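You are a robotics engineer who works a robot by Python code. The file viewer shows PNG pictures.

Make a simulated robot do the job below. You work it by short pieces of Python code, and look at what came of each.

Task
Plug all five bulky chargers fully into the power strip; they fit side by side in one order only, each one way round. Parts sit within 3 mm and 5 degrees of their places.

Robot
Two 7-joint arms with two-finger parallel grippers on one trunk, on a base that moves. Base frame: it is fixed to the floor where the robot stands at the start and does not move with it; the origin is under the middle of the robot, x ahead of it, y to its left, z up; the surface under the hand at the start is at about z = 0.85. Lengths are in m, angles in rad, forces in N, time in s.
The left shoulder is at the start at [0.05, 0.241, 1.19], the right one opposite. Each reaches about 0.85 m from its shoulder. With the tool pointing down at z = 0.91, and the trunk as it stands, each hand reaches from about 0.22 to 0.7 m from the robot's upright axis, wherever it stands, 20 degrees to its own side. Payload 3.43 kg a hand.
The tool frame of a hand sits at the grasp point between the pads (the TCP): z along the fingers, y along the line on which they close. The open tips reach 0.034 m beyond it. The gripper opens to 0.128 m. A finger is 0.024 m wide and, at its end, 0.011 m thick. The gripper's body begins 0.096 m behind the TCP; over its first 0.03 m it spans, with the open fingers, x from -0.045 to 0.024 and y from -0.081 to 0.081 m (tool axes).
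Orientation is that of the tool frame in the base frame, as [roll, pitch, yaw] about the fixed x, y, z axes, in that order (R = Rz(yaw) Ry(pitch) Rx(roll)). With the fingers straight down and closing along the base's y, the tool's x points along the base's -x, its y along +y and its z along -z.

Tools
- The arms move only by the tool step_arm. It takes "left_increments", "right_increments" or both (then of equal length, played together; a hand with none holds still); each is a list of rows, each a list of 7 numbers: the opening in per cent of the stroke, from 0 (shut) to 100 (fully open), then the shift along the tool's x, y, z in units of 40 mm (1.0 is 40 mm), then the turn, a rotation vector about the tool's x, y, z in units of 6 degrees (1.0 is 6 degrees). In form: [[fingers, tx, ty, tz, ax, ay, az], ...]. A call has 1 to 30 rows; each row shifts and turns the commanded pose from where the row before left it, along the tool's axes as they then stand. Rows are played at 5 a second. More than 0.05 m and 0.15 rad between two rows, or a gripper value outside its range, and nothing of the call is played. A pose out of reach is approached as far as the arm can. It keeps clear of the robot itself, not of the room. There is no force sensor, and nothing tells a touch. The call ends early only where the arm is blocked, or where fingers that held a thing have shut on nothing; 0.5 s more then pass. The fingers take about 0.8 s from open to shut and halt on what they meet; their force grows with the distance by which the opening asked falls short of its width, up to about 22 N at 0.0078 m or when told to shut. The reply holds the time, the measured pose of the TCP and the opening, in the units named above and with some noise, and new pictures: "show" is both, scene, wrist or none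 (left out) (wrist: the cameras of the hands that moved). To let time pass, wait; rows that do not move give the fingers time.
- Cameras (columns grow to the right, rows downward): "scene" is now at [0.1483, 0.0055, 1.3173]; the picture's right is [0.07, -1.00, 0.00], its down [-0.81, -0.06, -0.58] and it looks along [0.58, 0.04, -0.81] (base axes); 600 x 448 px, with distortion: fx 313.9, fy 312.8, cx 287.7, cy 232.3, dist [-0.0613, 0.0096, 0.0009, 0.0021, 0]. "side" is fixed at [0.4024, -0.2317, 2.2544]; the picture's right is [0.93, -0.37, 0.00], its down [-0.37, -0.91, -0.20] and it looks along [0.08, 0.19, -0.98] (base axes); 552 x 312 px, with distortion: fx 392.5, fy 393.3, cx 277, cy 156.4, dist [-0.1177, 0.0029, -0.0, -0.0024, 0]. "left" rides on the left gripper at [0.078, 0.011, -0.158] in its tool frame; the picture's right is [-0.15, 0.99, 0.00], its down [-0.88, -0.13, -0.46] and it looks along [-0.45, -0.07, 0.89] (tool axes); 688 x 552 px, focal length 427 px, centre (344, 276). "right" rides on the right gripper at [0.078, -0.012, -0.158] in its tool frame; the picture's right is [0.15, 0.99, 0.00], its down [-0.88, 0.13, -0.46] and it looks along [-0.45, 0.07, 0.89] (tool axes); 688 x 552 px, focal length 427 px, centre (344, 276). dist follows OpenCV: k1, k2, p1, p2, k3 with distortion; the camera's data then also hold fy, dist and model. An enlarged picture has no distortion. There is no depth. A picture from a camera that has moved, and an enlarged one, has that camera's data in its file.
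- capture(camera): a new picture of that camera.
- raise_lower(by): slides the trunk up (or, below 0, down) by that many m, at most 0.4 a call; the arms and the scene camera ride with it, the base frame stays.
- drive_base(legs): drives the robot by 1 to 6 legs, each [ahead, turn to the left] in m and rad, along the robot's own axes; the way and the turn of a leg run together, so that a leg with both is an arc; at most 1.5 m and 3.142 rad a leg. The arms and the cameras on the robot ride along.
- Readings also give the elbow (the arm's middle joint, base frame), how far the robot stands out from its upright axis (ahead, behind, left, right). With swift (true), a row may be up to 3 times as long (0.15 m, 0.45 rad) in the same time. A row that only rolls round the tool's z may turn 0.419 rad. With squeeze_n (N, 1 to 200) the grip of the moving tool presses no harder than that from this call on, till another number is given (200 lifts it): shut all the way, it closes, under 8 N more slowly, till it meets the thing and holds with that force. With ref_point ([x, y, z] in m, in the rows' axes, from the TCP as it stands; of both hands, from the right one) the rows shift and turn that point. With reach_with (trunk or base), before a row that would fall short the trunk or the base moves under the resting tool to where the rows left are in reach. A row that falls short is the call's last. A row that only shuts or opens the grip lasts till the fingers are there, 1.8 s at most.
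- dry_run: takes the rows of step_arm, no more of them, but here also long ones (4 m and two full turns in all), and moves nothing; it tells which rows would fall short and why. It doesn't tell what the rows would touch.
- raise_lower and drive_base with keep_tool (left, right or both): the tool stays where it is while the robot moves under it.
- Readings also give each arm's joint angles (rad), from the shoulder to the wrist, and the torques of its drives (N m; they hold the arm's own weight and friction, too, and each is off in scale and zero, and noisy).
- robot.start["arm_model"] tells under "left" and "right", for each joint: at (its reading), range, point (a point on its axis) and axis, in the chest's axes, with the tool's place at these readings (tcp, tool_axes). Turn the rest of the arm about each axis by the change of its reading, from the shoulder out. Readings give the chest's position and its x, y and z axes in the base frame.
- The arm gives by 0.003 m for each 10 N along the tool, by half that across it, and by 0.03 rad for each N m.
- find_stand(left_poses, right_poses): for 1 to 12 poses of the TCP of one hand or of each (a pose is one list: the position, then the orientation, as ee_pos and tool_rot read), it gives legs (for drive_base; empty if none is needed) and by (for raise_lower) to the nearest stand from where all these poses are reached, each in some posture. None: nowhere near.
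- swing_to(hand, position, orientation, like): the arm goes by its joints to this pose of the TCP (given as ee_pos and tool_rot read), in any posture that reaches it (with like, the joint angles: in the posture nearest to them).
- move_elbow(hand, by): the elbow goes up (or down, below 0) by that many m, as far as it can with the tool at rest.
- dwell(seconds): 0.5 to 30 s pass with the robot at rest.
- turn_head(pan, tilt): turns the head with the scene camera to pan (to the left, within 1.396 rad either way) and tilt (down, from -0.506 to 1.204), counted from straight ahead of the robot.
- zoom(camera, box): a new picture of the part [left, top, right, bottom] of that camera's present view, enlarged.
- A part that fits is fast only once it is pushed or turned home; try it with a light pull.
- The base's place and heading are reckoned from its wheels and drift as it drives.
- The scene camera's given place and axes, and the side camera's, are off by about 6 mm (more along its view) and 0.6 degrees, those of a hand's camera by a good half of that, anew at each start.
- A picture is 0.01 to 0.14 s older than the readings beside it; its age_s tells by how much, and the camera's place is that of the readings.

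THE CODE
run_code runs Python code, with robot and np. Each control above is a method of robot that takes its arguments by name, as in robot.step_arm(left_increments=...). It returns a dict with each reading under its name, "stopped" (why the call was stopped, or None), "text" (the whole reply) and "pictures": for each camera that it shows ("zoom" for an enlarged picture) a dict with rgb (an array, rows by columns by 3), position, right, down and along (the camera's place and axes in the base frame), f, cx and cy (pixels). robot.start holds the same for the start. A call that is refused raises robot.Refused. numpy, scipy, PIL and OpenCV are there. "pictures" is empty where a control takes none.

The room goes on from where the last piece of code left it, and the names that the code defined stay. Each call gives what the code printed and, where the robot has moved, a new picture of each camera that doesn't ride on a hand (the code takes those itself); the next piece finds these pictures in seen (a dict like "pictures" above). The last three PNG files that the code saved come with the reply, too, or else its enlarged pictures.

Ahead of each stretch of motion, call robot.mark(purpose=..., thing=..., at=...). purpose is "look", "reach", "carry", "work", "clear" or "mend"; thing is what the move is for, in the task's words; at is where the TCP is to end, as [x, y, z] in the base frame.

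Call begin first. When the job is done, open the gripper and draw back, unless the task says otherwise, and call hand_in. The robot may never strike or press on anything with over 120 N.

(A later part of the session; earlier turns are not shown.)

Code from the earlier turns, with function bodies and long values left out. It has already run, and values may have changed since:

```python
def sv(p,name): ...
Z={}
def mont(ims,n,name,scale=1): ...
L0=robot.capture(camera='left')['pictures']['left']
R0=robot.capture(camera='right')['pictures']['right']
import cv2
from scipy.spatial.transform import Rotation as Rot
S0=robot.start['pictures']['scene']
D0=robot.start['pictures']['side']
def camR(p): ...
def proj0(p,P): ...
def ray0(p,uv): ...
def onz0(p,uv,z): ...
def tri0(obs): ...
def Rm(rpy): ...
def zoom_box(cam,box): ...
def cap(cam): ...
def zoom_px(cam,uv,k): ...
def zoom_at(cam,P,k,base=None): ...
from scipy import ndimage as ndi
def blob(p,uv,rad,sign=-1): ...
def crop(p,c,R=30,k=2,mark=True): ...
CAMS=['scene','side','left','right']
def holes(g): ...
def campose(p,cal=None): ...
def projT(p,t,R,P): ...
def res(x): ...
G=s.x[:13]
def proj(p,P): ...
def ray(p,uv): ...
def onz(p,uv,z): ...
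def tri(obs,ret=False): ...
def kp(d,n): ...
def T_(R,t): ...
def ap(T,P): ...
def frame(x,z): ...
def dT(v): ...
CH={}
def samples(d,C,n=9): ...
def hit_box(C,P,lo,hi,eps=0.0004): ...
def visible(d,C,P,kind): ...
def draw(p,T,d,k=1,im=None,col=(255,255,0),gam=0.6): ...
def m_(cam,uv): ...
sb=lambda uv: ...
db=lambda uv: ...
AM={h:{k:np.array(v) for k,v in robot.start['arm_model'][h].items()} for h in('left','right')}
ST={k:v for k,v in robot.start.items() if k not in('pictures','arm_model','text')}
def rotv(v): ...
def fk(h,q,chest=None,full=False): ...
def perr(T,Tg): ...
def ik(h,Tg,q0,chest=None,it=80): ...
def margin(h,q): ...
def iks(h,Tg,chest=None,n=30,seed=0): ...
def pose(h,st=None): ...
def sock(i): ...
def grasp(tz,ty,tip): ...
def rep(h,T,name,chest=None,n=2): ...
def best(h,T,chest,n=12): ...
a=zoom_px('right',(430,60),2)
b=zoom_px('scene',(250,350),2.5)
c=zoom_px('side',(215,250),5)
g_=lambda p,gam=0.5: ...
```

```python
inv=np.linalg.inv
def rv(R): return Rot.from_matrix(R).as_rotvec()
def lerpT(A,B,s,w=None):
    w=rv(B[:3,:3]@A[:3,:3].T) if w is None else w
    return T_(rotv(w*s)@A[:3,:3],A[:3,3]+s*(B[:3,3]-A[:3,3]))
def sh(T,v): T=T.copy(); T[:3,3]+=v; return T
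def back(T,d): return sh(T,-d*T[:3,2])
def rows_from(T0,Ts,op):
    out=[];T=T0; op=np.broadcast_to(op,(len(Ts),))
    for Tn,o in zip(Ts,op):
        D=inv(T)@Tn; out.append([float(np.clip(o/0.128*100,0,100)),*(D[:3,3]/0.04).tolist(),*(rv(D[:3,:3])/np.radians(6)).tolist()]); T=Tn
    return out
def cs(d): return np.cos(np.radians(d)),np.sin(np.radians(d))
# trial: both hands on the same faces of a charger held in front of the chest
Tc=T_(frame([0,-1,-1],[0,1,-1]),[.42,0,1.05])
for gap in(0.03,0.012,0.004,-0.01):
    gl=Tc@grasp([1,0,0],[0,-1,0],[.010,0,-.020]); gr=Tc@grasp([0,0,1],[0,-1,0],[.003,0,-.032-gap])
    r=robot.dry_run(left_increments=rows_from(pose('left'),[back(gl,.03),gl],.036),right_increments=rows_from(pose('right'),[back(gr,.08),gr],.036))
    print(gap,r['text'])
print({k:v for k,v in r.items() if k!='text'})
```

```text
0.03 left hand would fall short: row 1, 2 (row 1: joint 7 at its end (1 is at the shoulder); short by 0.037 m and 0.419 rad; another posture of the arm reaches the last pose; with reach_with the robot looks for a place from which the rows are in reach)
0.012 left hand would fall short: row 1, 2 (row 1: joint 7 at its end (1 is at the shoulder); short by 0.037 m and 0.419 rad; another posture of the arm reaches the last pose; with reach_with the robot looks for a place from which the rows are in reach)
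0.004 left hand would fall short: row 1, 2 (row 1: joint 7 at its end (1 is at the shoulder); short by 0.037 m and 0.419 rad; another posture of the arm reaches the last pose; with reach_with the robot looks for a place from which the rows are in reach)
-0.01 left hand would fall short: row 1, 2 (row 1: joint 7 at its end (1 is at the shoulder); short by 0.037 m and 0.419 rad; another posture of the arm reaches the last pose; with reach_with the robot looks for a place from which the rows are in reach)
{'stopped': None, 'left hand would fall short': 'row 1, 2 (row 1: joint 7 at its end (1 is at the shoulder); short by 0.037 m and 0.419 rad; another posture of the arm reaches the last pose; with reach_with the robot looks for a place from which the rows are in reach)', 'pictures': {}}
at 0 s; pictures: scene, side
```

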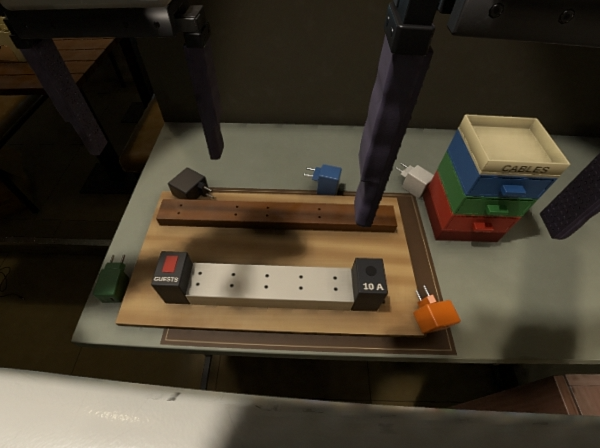

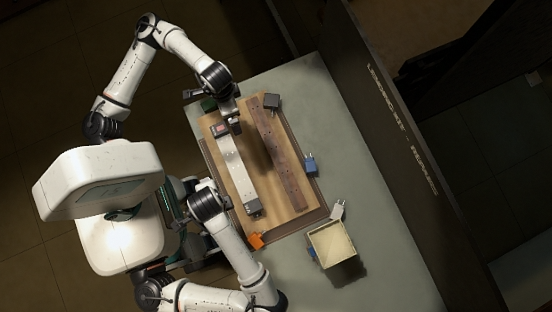

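```python
for gap in(0.03,0.004,-0.01,-0.10):
    gl=Tc@grasp([1,0,0],[0,1,0],[.010,0,-.020]); gr=Tc@grasp([0,0,1],[0,-1,0],[.003,0,-.032-gap])
    r=robot.dry_run(left_increments=rows_from(pose('left'),[back(gl,.03),gl],.036),right_increments=rows_from(pose('right'),[back(gr,.08),gr],.036))
    print(gap,r['text'])
gr=Tc@grasp([0,0,1],[0,-1,0],[.003,0,-.036])
rep('left',gl,'gl');rep('right',gr,'gr')
```

```text
0.03 every row is in reach
0.004 every row is in reach
-0.01 every row is in reach
-0.1 every row is in reach
gl left tcp [0.42  0.003 1.081] x [ 0.   -0.71  0.71] z [ 0.   -0.71 -0.71] 29
     [ 1.19  0.61 -0.91  1.93 -1.45  1.34 -0.35] 0.59 elbow [0.3  0.41 1.1 ]
     [ 1.22  0.62 -0.95  1.93 -1.43  1.31 -0.36] 0.59 elbow [0.3  0.41 1.11]
gr right tcp [ 0.42  -0.052  1.097] x [0.   0.71 0.71] z [ 0.    0.71 -0.71] 29
     [ 1.22  0.75 -0.88  1.94 -1.31  1.36 -0.44] 0.57 elbow [ 0.28 -0.44  1.12]
     [ 1.48  0.86 -1.22  1.94 -1.15  1.16 -0.51] 0.57 elbow [ 0.27 -0.46  1.18]
at 0 s; pictures: scene, side
```

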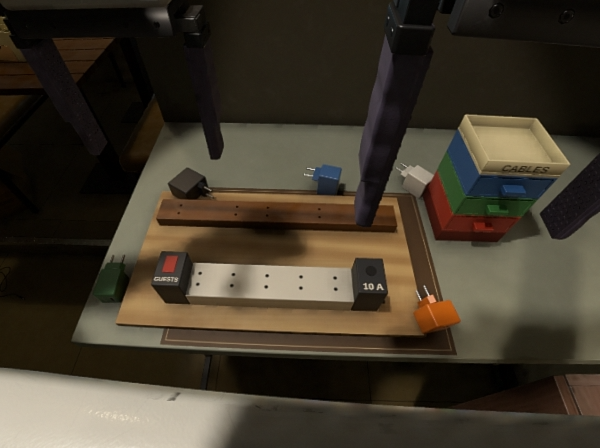

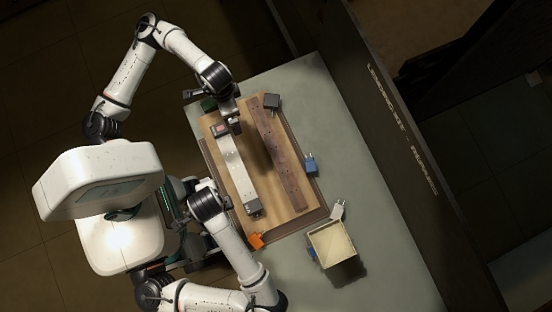

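```python
def smooth(a,b,s): t=np.clip((s-a)/(b-a),0,1); return t*t*(3-2*t)
def ramp(a,b,s): return float(np.clip((s-a)/(b-a),0,1))
def bez(A,B,out=(0,0,0),inn=(0,0,0),rot=(0,1),roll=None):
    """path s->pose; leaves A along out, comes into B from inn; swing of the tool axis and roll about it run together"""
    p0,p3=A[:3,3],B[:3,3]
    p1=p0+(np.array(out) if np.any(out) else (p3-p0)/3); p2=p3+(np.array(inn) if np.any(inn) else (p0-p3)/3)
    za,zb=A[:3,2],B[:3,2]; c=np.cross(za,zb); n=np.linalg.norm(c); w=c/n*np.arctan2(n,za@zb) if n>1e-9 else np.zeros(3)
    tw=rv((rotv(w)@A[:3,:3]).T@B[:3,:3])[2]
    if roll is not None and np.sign(tw)!=np.sign(roll): tw+=2*np.pi*np.sign(roll)
    def f(s):
        u=ramp(*rot,s); u=u if rot==(0,1) else 0.5*u+0.5*smooth(0,1,u)
        return T_(rotv(w*u)@A[:3,:3]@rotv(np.array([0,0,tw*u])),(1-s)**3*p0+3*s*(1-s)**2*p1+3*s*s*(1-s)*p2+s**3*p3)
    return f
def plan(paths,v=0.035,w=0.125,nmin=2):
    S=np.linspace(0,1,201); cost=np.zeros(200)
    for h,f in paths.items():
        Ts=[f(s) for s in S]
        cost=np.maximum(cost,[max(np.linalg.norm(b[:3,3]-a[:3,3])/v,np.linalg.norm(rv(a[:3,:3].T@b[:3,:3]))/w) for a,b in zip(Ts,Ts[1:])])
    C=np.r_[0,np.cumsum(cost+1e-9)]; n=nmin
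    while True:
        i=np.arange(n); sp=np.minimum(1,np.minimum((i+1)/2.5,(n-i)/3.0))
        if sp.sum()>=C[-1]: break
        n+=1
    ss=np.interp(np.cumsum(sp)/sp.sum()*C[-1],C,S)
    return {h:[f(s) for s in ss] for h,f in paths.items()},ss
CMD={h:pose(h) for h in('left','right')}; OP={'left':.128,'right':.128}
def boxpts(lo,hi,st):
    g=[np.linspace(l,h,max(2,int(np.ceil((h-l)/st))+1)) for l,h in zip(lo,hi)]
    P=np.stack(np.meshgrid(*g,indexing='ij'),-1).reshape(-1,3)
    return P[(np.isclose(P,lo)|np.isclose(P,hi)).any(1)]
def hand_pts(h,w):
    sg=1 if h=='left' else -1
    f=np.r_[boxpts([-.012,w/2,-.03],[.012,w/2+.013,.034],.004),boxpts([-.014,w/2,-.096],[.014,w/2+.02,-.03],.007)]
    ang=np.linspace(0,2*np.pi,20,endpoint=False)
    return {'finger':np.r_[f,f*[1,-1,1]],'body':np.r_[boxpts([-.026,-.083,-.16],[.026,.083,-.096],.012),boxpts([-.047,-.04,-.165],[0,.04,-.096],.012),[[.046*np.cos(a),.046*np.sin(a),z] for a in ang for z in np.linspace(-.285,-.16,9)]],
            'cam':boxpts([.04,sg*.012-.022,-.195],[.11,sg*.012+.022,-.145],.012)}
from scipy.spatial import cKDTree
def env_boxes(skip=()):
    TS=T_(Rm([0,0,G[3]]),G[:3]); zt=G[2]-.048
    B={'table':(T_(Rm([0,0,.035]),[.25,.35,zt]),[0,-1.5,-.05],[.6,.015,0]),'wall':(np.eye(4),[.815,-1.5,0],[1,.5,2]),
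       'board':(TS,[-.064,-.25,-.048],[.22,.236,-.038]),'strip':(TS,[-.029,-.135,-.04],[.029,.125,0]),'guests':(TS,[-.029,.1215,-.04],[.029,.165,.032]),'10A':(TS,[-.029,-.176,-.04],[.029,-.1328,.032]),
       'rack':(TS,[.128,-.228,-.04],[.175,.225,-.014]),'drawers':(T_(Rm([0,0,.04]),[.4885,-.2525,zt]),[-.0,-.12,0],[.111,0,.2]),'knobs':(T_(Rm([0,0,.04]),[.4885,-.2525,zt]),[-.02,-.08,0],[0,-.04,.17])}
    for k,c in CH.items():
        if k in skip: continue
        x0,x1,a,hh,nk,pl=c['d'][:6]; B[k]=(c['T'],[x0,-a/2,-nk-hh],[x1,a/2,-nk])
    return B
def sdbox(P,b):
    T,lo,hi=b; X=ap(inv(T),P); q=np.maximum(np.array(lo)-X,X-np.array(hi)); return np.linalg.norm(np.maximum(q,0),axis=1)+np.minimum(q.max(1),0)
def ch_pts(k):
    x0,x1,a,hh,nk,pl=CH[k]['d'][:6]; return np.r_[boxpts([x0,-a/2,-nk-hh],[x1,a/2,-nk],.005),boxpts([-.002,-.0115,0],[.002,.0115,pl],.005)]
def check(P,ops,held={},skip=(),cur=None,q0=None,show=.03,chest=None):
    cur=CMD if cur is None else cur; n=len(next(iter(P.values()))); B=env_boxes(tuple(skip)+tuple(k for k,_ in held.values())); W={}
    q={h:np.array(ST[h+'_joint angles']) for h in cur} if q0 is None else dict(q0)
    def note(k,d,i):
        if k not in W or d<W[k][0]: W[k]=(d,i)
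    for i in range(n):
        pts={};arm={}
        for h in cur:
            T=P[h][i] if h in P else cur[h]; w=ops[h][i] if h in ops else OP[h]
            if h in held: w=max(w,.035)
            pts[h]={k:ap(T,v) for k,v in hand_pts(h,w).items()}
            if h in held: pts[h]['load']=ap(T@held[h][1],ch_pts(held[h][0]))
            q[h],e=ik(h,T,q[h],chest); J=fk(h,q[h],chest,True)[1]; arm[h]=np.r_[np.linspace(J[3],J[5],12),np.linspace(J[1],J[3],8)]
            if e>2e-3: note(h+' IK',-e,i)
            for b,bx in B.items():
                for k,v in pts[h].items(): note(f'{h} {k}-{b}',sdbox(v,bx).min(),i)
                note(f'{h} arm-{b}',sdbox(arm[h],bx).min()-.05,i)
        for k,v in pts['left'].items():
            t=cKDTree(v)
            for k2,v2 in pts['right'].items(): note(f'L{k}-R{k2}',t.query(v2)[0].min(),i)
            note(f'L{k}-Rarm',t.query(arm['right'])[0].min()-.048,i)
        note('Larm-R',cKDTree(np.concatenate(list(pts['right'].values()))).query(arm['left'])[0].min()-.048,i)
    print('  rows',n,'|','; '.join(f'{k} {d*1000:.0f}@{i}' for k,(d,i) in sorted(W.items(),key=lambda x:x[1][0]) if d<show)); return q
def mkops(P,ss,op):
    o={}
    for h in P:
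        if h in op:
            w,a,b=op[h] if isinstance(op[h],tuple) else (op[h],0,.8)
            o[h]=[OP[h]+(w-OP[h])*ramp(a,b,s) for s in ss]
        else: o[h]=[OP[h]]*len(ss)
    return o
LOG=[]
def upd(r):
    global ST
    ST={**ST,**{k:v for k,v in r.items() if k not in('pictures','text')}}; LOG.append((dict(ST),{h:CMD[h].copy() for h in CMD}))
def status(hs=('left','right')):
    for h in hs:
        e=perr(CMD[h],pose(h)); print(h,'pos',ST[h+'_ee_pos'],'meas-cmd mm',(e[:3]*1000).round(1),'mrad',(e[3:]*1000).round(0),'w',ST[h+'_gripper_width'],'q',ST[h+'_joint angles'],'tau',ST[h+'_joint torques'])
    print('clock',ST['clock'],'chest',ST['chest position'],'stopped',ST['stopped'])
def play(P,ops,dry=False,**kw):
    a={h+'_increments':rows_from(CMD[h],P[h],ops[h]) for h in P}
    if dry: print('  dry:',robot.dry_run(**a)['text']); return
    r=robot.step_arm(**a,**kw)
    for h in P: CMD[h]=P[h][-1]; OP[h]=ops[h][-1]
    upd(r); status(tuple(P)); 
    extra={k:v for k,v in r.items() if k not in robot.start}
    if extra: print(extra)
    return r
def go(paths,op={},dry=False,held={},skip=(),v=.035,w=.125,nmin=2,show=.03,**kw):
    P,ss=plan(paths,v,w,nmin); ops=mkops(P,ss,op)
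    if dry: q=check(P,ops,held,skip,show=show); print('  q',{h:q[h].round(2) for h in P})
    return play(P,ops,dry,**kw)
c,s_=cs(-15); GP={'green':grasp([c,0,s_],[0,1,0],[.007,0,-.021])}
c,s_=cs(15); GR={'green':grasp([s_,0,c],[0,-1,0],[.005,0,-.036])}
Tpick=CH['green']['T']@GP['green']
def handover(tilt,p,yaw=0):  # charger pose: the plugged orientation, tipped about x so that the receiver leans to the right
    return T_(Rm([0,0,yaw])@Rm([np.radians(tilt),0,0])@frame([0,-1,0],[0,0,-1]),p)
Th=handover(45,[.42,.07,1.0])
rep('left',Tpick,'pick'); rep('left',Th@GP['green'],'give'); rep('right',Th@GR['green'],'take'); rep('right',sock(5)@GR['green'],'ins')
pre=back(Tpick,.05)
go({'left':bez(CMD['left'],pre,inn=-.05*pre[:3,2])},{'left':.056},dry=True)
print(robot.dry_run(left_increments=rows_from(CMD['left'],[pre,Tpick,back(Tpick,.08),Th@GP['green'],Th@GP['green'],back(Th@GP['green'],.15),back(Th@GP['green'],.15)],.04),
  right_increments=rows_from(CMD['right'],[CMD['right']]*3+[back(Th@GR['green'],.05),Th@GR['green'],sh(sock(5)@GR['green'],[0,0,.06]),sock(5)@GR['green']],.04))['text'])
check({'left':[Tpick]},{'left':[.056]},skip=['green'])
check({'left':[Th@GP['green']],'right':[Th@GR['green']]},{'left':[.035],'right':[.035]},skip=['green'],show=.12)
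```

```text
pick left tcp [0.365 0.314 0.895] x [-0.96 -0.1   0.24] z [-0.24 -0.02 -0.97] 17
     [ 1.7   1.11 -1.94  1.91 -1.41  1.47 -2.28] 0.54 elbow [0.2  0.51 1.2 ]
     [ 1.66  1.12 -1.9   1.91 -1.42  1.48 -2.28] 0.52 elbow [0.2  0.51 1.2 ]
give left tcp [0.42  0.08  1.027] x [ 0.   -0.5   0.87] z [ 0.   -0.87 -0.5 ] 25
     [ 0.95  0.98 -0.95  1.95  2.05 -1.01  2.25] 0.56 elbow [0.21 0.49 1.09]
     [ 1.29  1.06 -1.38  1.95  2.26 -0.84  2.12] 0.56 elbow [0.21 0.5  1.15]
take right tcp [0.42  0.024 1.051] x [0.   0.87 0.5 ] z [ 0.    0.5  -0.87] 28
     [ 1.88  0.51 -1.73  1.83 -1.14  1.   -0.34] 0.68 elbow [ 0.32 -0.38  1.27]
     [ 1.7   0.52 -1.51  1.83 -1.29  1.15 -0.28] 0.68 elbow [ 0.33 -0.38  1.23]
ins right tcp [ 0.36  -0.051  0.961] x [-0.04  0.97 -0.26] z [ 0.01 -0.26 -0.97] 22
     [ 1.96  0.15 -1.95  1.86 -1.28  1.43 -0.03] 0.55 elbow [ 0.34 -0.27  1.3 ]
     [ 2.01  0.13 -2.01  1.86 -1.23  1.38 -0.05] 0.53 elbow [ 0.33 -0.26  1.31]
  rows 9 | 
  q {'left': array([ 1.45,  1.12, -1.49,  1.88, -1.44,  1.73, -2.27])}
  dry: every row is in reach
every row is in reach
  rows 1 | left finger-board 4@0; left finger-table 14@0
  rows 1 | Lfinger-Rfinger 4@0; left finger-strip 107@0; left body-guests 110@0; Lcam-Rcam 110@0; Lbody-Rfinger 120@0
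at 0 s; pictures: scene, side
```

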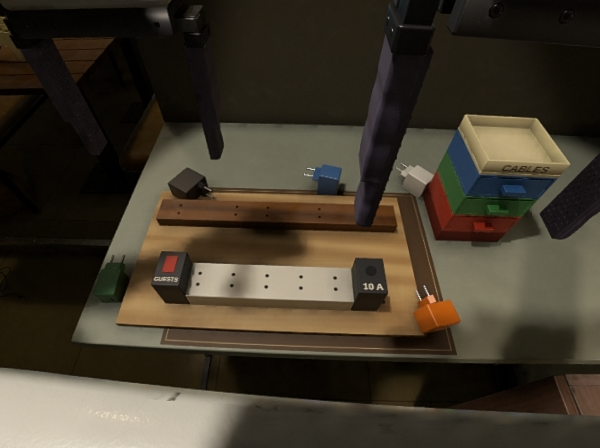

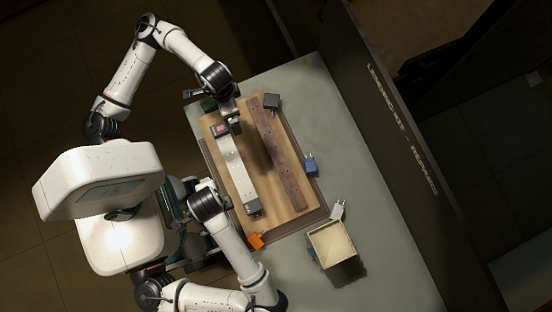

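```python
FZ={'L128a':zoom_px('left',(190,270),4),'L128b':zoom_px('left',(510,230),4),'R128a':zoom_px('right',(175,225),4),'R128b':zoom_px('right',(490,265),4)}
SCR={'left':[zoom_px('left',u,6) for u in[(14,451),(147,436),(498,397),(656,380)]],'right':[zoom_px('right',u,6) for u in[(34,361),(178,377),(504,412),(628,425)]]}
robot.mark(purpose='reach',thing='green charger',at=Tpick[:3,3].tolist())
r=go({'left':bez(CMD['left'],pre,inn=-.05*pre[:3,2])},{'left':.056})
print(r['text'])
L1=cap('left'); z=zoom_at('left',ap(CH['green']['T'],[0,0,-.025]),2.2,L1)
mont([draw(L1,CH['green']['T'],CH['green']['d']),draw(z,CH['green']['T'],CH['green']['d'])],2,'a.png',1.3)
mont([g_(p) for p in FZ.values()],2,'b.png')
```

```text
left pos [0.3759, 0.3136, 0.9412] meas-cmd mm [-0.7 -1.5 -1.9] mrad [-2.  3.  1.] w 0.0559 q [1.552, 1.122, -1.614, 1.876, -1.408, 1.677, -2.278] tau [10.87, 0.49, 5.96, 0.66, 0.12, 0.19, 0.04]
clock 2.2 chest [0.0005, 0.0007, 1.1905] stopped None
{"left joints allow a turn about the tool's z of": [0.698, -5.236]}
clock: 2.2
left_ee_pos: [0.3759, 0.3136, 0.9412]
left_tool_rot: [-3.14, -0.249, -3.039]
left_gripper_width: 0.0559
left_joint angles: [1.552, 1.122, -1.614, 1.876, -1.408, 1.677, -2.278]
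left_joint torques: [10.87, 0.49, 5.96, 0.66, 0.12, 0.19, 0.04]
left_elbow: [0.2003, 0.5129, 1.1864]
right_ee_pos: [0.2862, -0.1077, 1.19]
right_tool_rot: [-3.141, 0.0, 3.141]
right_gripper_width: 0.128
right_joint angles: [1.887, 0.497, -1.045, 2.023, -0.972, 2.009, -1.401]
right_joint torques: [9.86, -0.29, 4.09, -3.12, 0.1, 0.0, 0.01]
right_elbow: [0.3144, -0.3757, 1.2896]
left joints allow a turn about the tool's z of: [0.698, -5.236]
trunk travel left (down, up): [-0.361, 0.04]
robot x, y, heading: [0.0024, -0.001, -0.001]
stands out: [0.489, 0.28, 0.575, 0.442]
chest position: [0.0005, 0.0007, 1.1905]
chest axes: [[1.0, 0.0, -0.0001], [0.0, 1.0, -0.0001], [0.0001, 0.0001, 1.0]]
head pan, tilt: [0.07, 0.948]
at 2 s; pictures: scene, side, a.png, b.png
```

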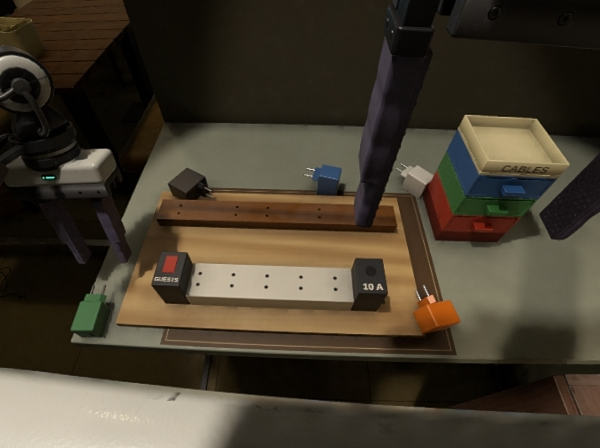

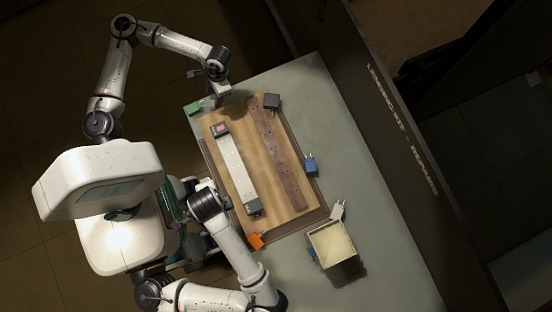

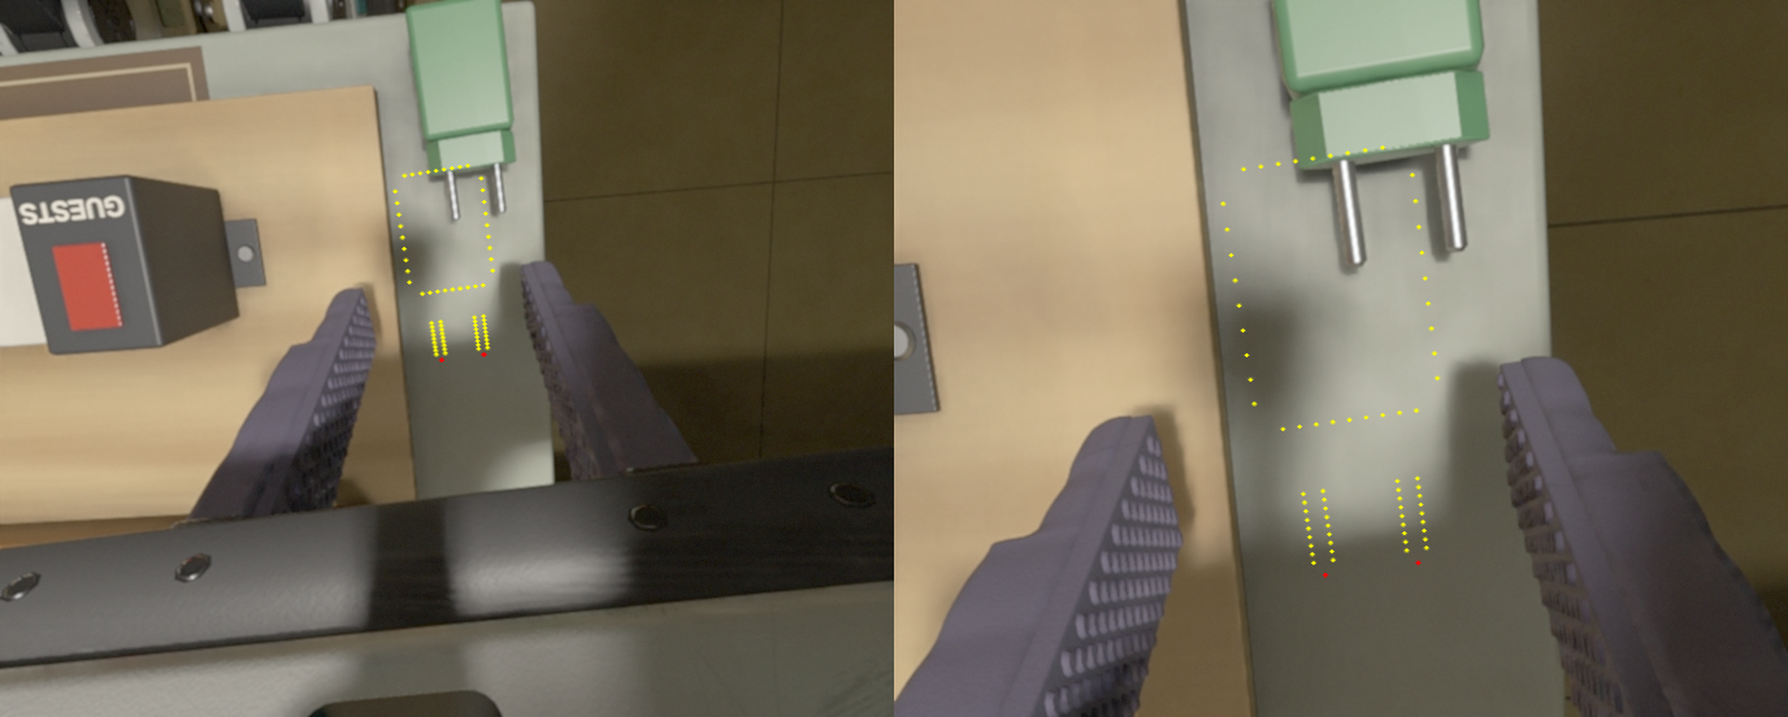

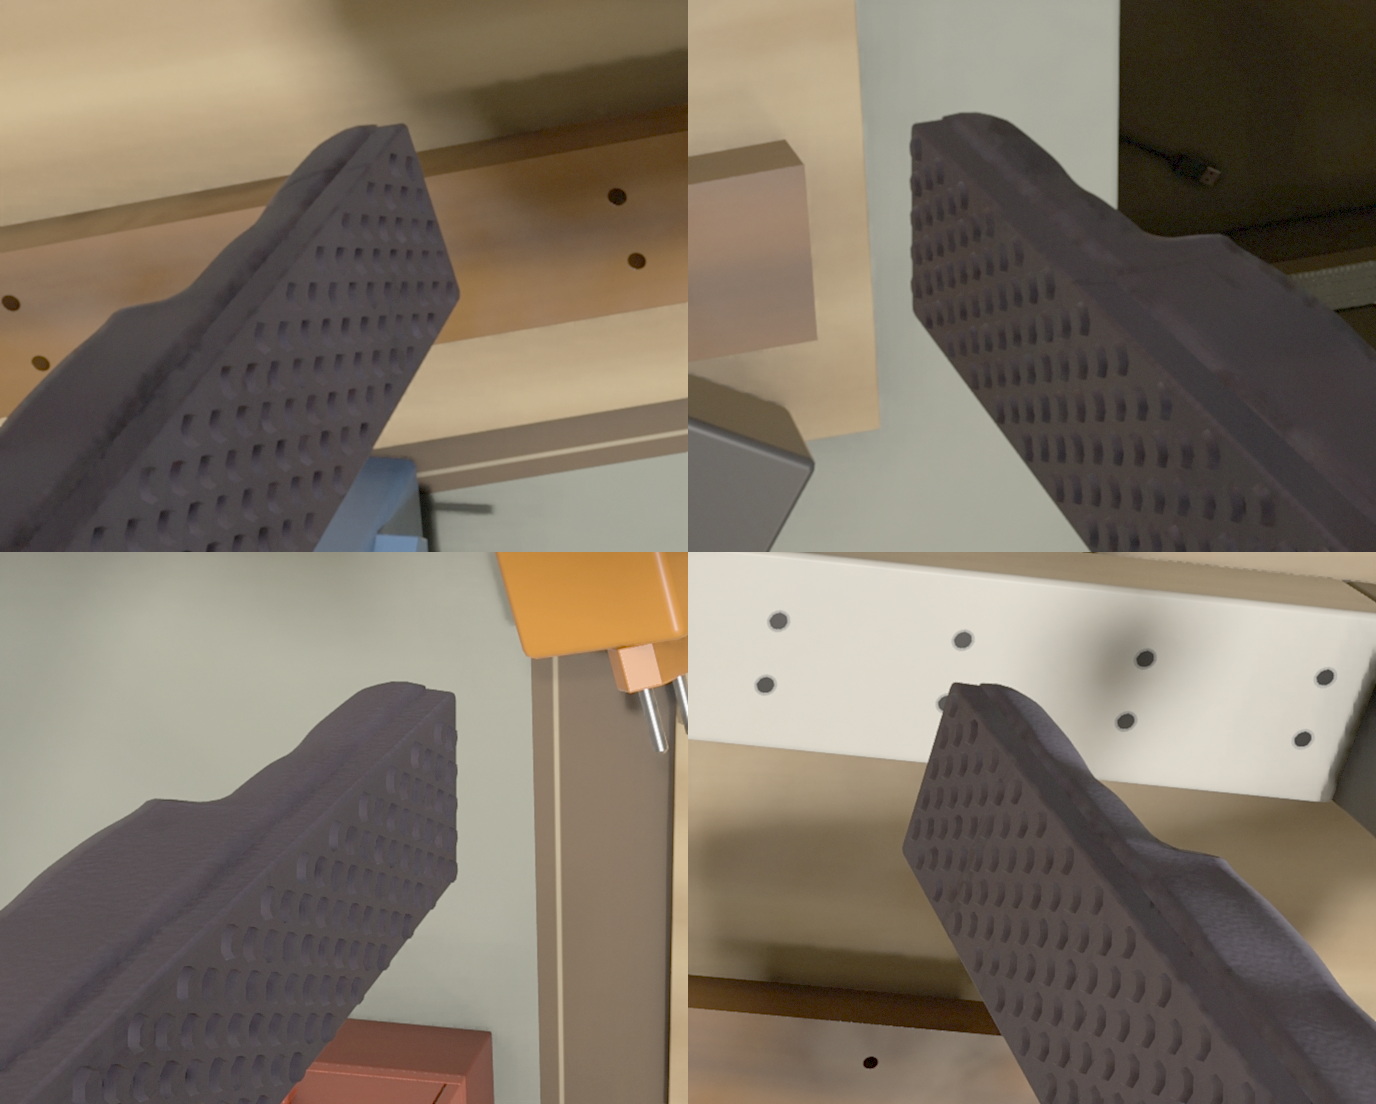

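```python
def tw(T0,tips_world):
    a,b=tips_world; y=(a-b)/np.linalg.norm(a-b); x=np.array([0,0,-1.]); z=np.cross(x,y); return T_(frame(x,z),(a+b)/2-.019*z/np.linalg.norm(z))
zz=CH['green']['T'][2,3]
Tg=tw(None,[onz(z,(np.array(u)+.5)/1.3-.5-[688,0],zz) for u in[(1458,249),(1357,265)]])
print(Tg, Tg[:3,3]-CH['green']['T'][:3,3])
cen=ap(Tg,[0.005,0,-.022])
V=[zoom_at('left',cen,2.6),zoom_at('scene',cen,6),zoom_at('side',cen,6),zoom_at('right',cen,5)]
mont([draw(p,Tg,CH['green']['d']) for p in V],2,'a.png',1.3)
```

```text
[[ 0.     -0.1114  0.9938  0.3162]
 [ 0.      0.9938  0.1114  0.3237]
 [-1.      0.      0.      0.8689]
 [ 0.      0.      0.      1.    ]] [-0.0609  0.0086  0.    ]
at 2 s; pictures: a.png
```

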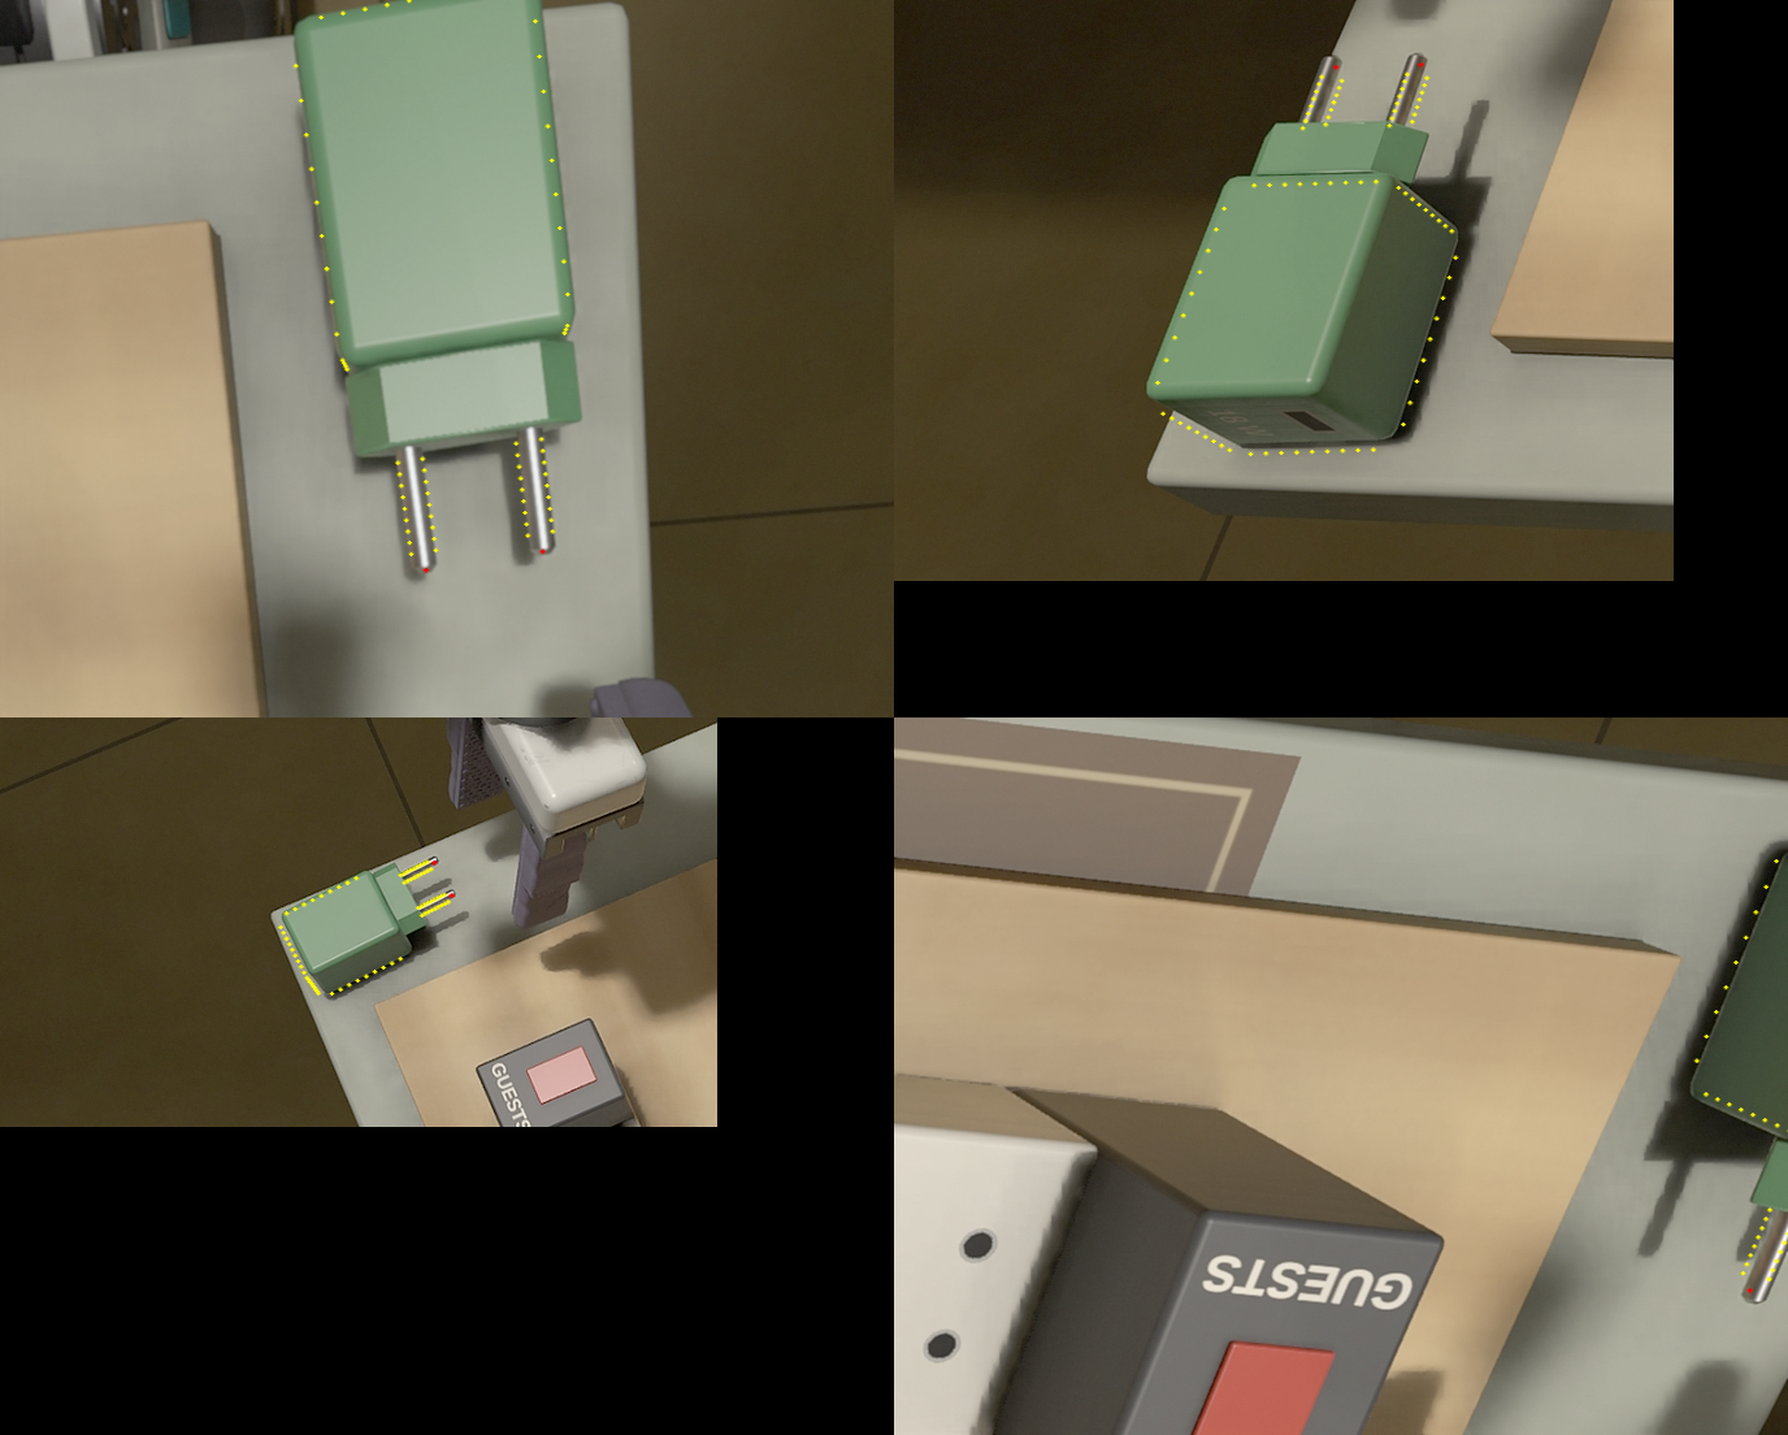

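```python
ST0={k:v for k,v in robot.start.items() if k not in('pictures','arm_model','text')}
def camT(p): return T_(camR(p),p['position'])
print(inv(pose('left',ST0))@camT(L0)); print(inv(pose('left'))@camT(L1)); print(inv(pose('right',ST0))@camT(R0)); print(inv(pose('right'))@camT(V[3]))
print(inv(fk('left',ST0['left_joint angles'],ST0['chest position']))@camT(L0)); print(inv(fk('left',ST['left_joint angles']))@camT(L1))
print(V[0]['position'],L1['position'],V[1]['position'],V[1]['along'])
def onplane(p,uv,T,ax,val):
    t,d=ray(p,uv); iT=inv(T); t=ap(iT,t); d=iT[:3,:3]@d; return t+d*(val-t[ax])/d[ax]
for k,h,sg,us in[('L128a','left',-1,[(405,124),(459,296),(313,548),(70,520)]),('L128b','left',1,[(224,124),(226,311),(400,548),(650,545)]),('R128a','right',-1,[(455,141),(456,326),(245,548),(30,540)]),('R128b','right',1,[(265,131),(214,297),(335,548),(550,545)])]:
    print(k,[(onplane(FZ[k],u,pose(h,ST0),1,sg*.064)*1000).round(1) for u in us])
FZ['L56a']=zoom_px('left',(262,255),4);FZ['L56b']=zoom_px('left',(425,240),4)
mont([g_(FZ['L56a']),g_(FZ['L56b'])],2,'a.png')
```

```text
[[-0.1463 -0.8814 -0.4492  0.077 ]
 [ 0.9892 -0.1297 -0.0676  0.0112]
 [ 0.0013 -0.4543  0.8909 -0.1594]
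 [ 0.      0.      0.      1.    ]]
[[-0.1453 -0.8793 -0.4536  0.0784]
 [ 0.9894 -0.1294 -0.0661  0.0113]
 [-0.0006 -0.4584  0.8887 -0.1603]
 [ 0.      0.      0.      1.    ]]
[[ 0.1473 -0.8801 -0.4513  0.0778]
 [ 0.9891  0.1311  0.0671 -0.0119]
 [ 0.0001 -0.4563  0.8899 -0.1582]
 [ 0.      0.      0.      1.    ]]
[[ 0.1472 -0.8801 -0.4514  0.0781]
 [ 0.9891  0.131   0.0671 -0.012 ]
 [ 0.0001 -0.4564  0.8898 -0.1582]
 [ 0.      0.      0.      1.    ]]
[[-0.1454 -0.8822 -0.4478  0.0771]
 [ 0.9894 -0.1294 -0.0662  0.0102]
 [ 0.0005 -0.4527  0.8917 -0.1597]
 [ 0.      0.      0.      1.    ]]
[[-0.1464 -0.8797 -0.4524  0.0799]
 [ 0.9892 -0.1303 -0.0667  0.0096]
 [-0.0003 -0.4573  0.8893 -0.1601]
 [ 0.      0.      0.      1.    ]]
[0.3384 0.3214 1.1159] [0.3384 0.3214 1.1159] [0.1483 0.0054 1.318 ] [ 0.5823  0.0409 -0.812 ]
L128a [array([ 12.1, -64. ,  32.5]), array([-10.6, -64. ,  32.2]), array([-10.6, -64. , -20.4]), array([ 13.3, -64. , -50.2])]
L128b [array([11. , 64. , 36.9]), array([-12. ,  64. ,  36.5]), array([-12.3,  64. , -19.6]), array([ 11.5,  64. , -59.7])]
R128a [array([ 16.7, -64. ,  22.6]), array([ -5.3, -64. ,  23. ]), array([ -0.7, -64. , -37.3]), array([ 17.4, -64. , -68. ])]
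R128b [array([10.3, 64. , 42.8]), array([-13.5,  64. ,  43.1]), array([-15.9,  64. , -11.8]), array([  8. ,  64. , -45.4])]
at 2 s; pictures: a.png
```

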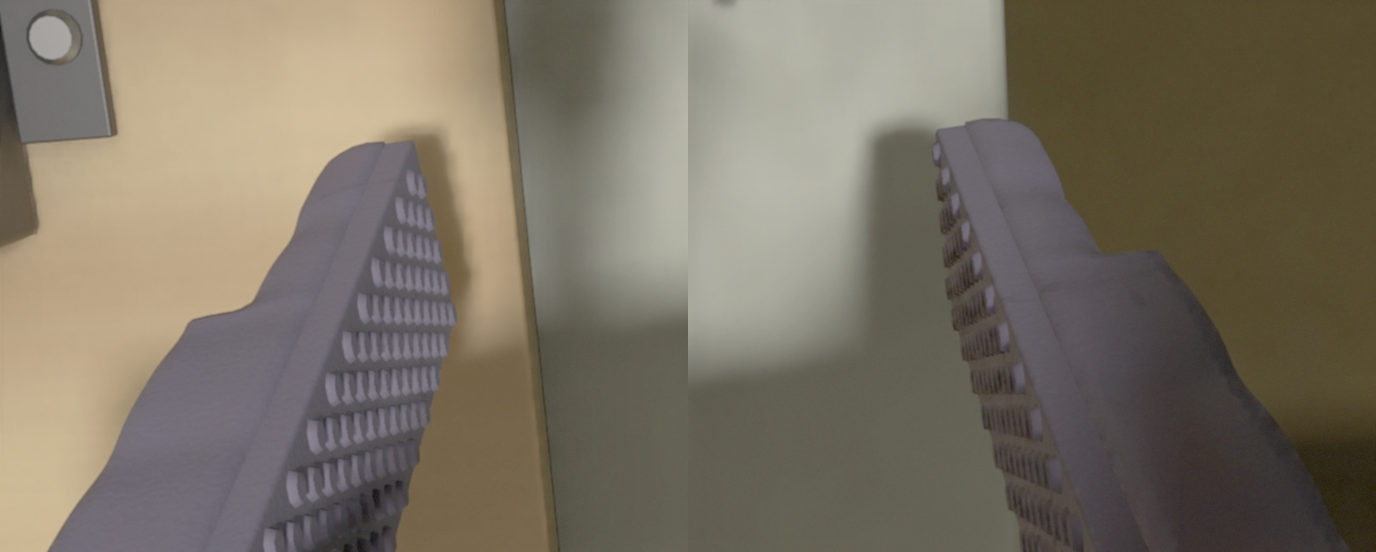

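```python
def mount(p,al):
    al=np.array(al);al/=np.linalg.norm(al); r=np.cross(al,[0,0,1.]); r/=np.linalg.norm(r); return T_(np.c_[r,np.cross(al,r),al],p)
MOUNT={'left':mount([.0777,.0114,-.1583],[-.4505,-.0661,.8903]),'right':mount([.078,-.0116,-.158],[-.4513,.0671,.8899])}
def tool_of(p): return camT(p)@inv(MOUNT[p['cam']])
def true(h): return tool_of(cap(h))
print(MOUNT['left'],tool_of(L0),tool_of(R0),perr(pre,tool_of(L1))*1000,sep='\n')
def lite(p): return {k:v for k,v in p.items() if k!='rgb'}
FOBS=[(lite(FZ['L128a']),.128,-1,1,(405,124)),(lite(FZ['L128a']),.128,-1,-1,(459,296)),(lite(FZ['L128b']),.128,1,1,(224,124)),(lite(FZ['L128b']),.128,1,-1,(226,311)),
(lite(FZ['R128a']),.128,-1,1,(455,141)),(lite(FZ['R128a']),.128,-1,-1,(456,326)),(lite(FZ['R128b']),.128,1,1,(265,131)),(lite(FZ['R128b']),.128,1,-1,(214,297)),
(lite(FZ['L56a']),.056,-1,1,(413,141)),(lite(FZ['L56b']),.056,1,1,(248,129))]
# switch corners by the red patch
def red_quad(p):
    f=ndi.gaussian_filter(p['rgb'].astype(float),(1,1,0)); m=(f[...,0]-f[...,1]); sat=(f[...,0]-f[...,1])-1.0*(f[...,1]-f[...,2])
    lab,n=ndi.label(sat>0.5*np.percentile(sat[sat>25],60)); i=np.argmax(ndi.sum(lab>0,lab,range(1,n+1)))+1
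    cnt=max(cv2.findContours((lab==i).astype(np.uint8),cv2.RETR_EXTERNAL,cv2.CHAIN_APPROX_NONE)[0],key=len)
    return cv2.approxPolyDP(cnt,10,True)[:,0].astype(float)
sw=np.array([.357,.194,.923])
SW={c:zoom_at(c,sw,{'left':3.2,'scene':6,'side':6,'right':6}[c]) for c in CAMS}
mont([g_(SW[c],.8) for c in CAMS],2,'a.png',1.4)
for c in CAMS: print(c,red_quad(SW[c]).tolist())
```

```text
[[-0.1452 -0.8809 -0.4505  0.0777]
 [ 0.9894 -0.1292 -0.0661  0.0114]
 [ 0.     -0.4553  0.8903 -0.1583]
 [ 0.      0.      0.      1.    ]]
[[-1.     -0.0015 -0.0014  0.4057]
 [-0.0015  1.     -0.0006  0.1726]
 [ 0.0014 -0.0006 -1.      1.1378]
 [ 0.      0.      0.      1.    ]]
[[-1.      0.0004  0.      0.2862]
 [ 0.0004  1.     -0.0007 -0.1081]
 [-0.     -0.0007 -1.      1.1902]
 [ 0.      0.      0.      1.    ]]
[-0.3197 -1.4729  0.4147 -1.5009 -0.5528  0.8749]
scene [[299.0, 154.0], [269.0, 249.0], [337.0, 252.0], [364.0, 157.0]]
side [[297.0, 133.0], [254.0, 151.0], [265.0, 177.0], [308.0, 158.0]]
left [[254.0, 144.0], [130.0, 158.0], [178.0, 357.0], [301.0, 346.0]]
right [[400.0, 202.0], [311.0, 194.0], [254.0, 332.0], [345.0, 341.0]]
at 2 s; pictures: a.png
```

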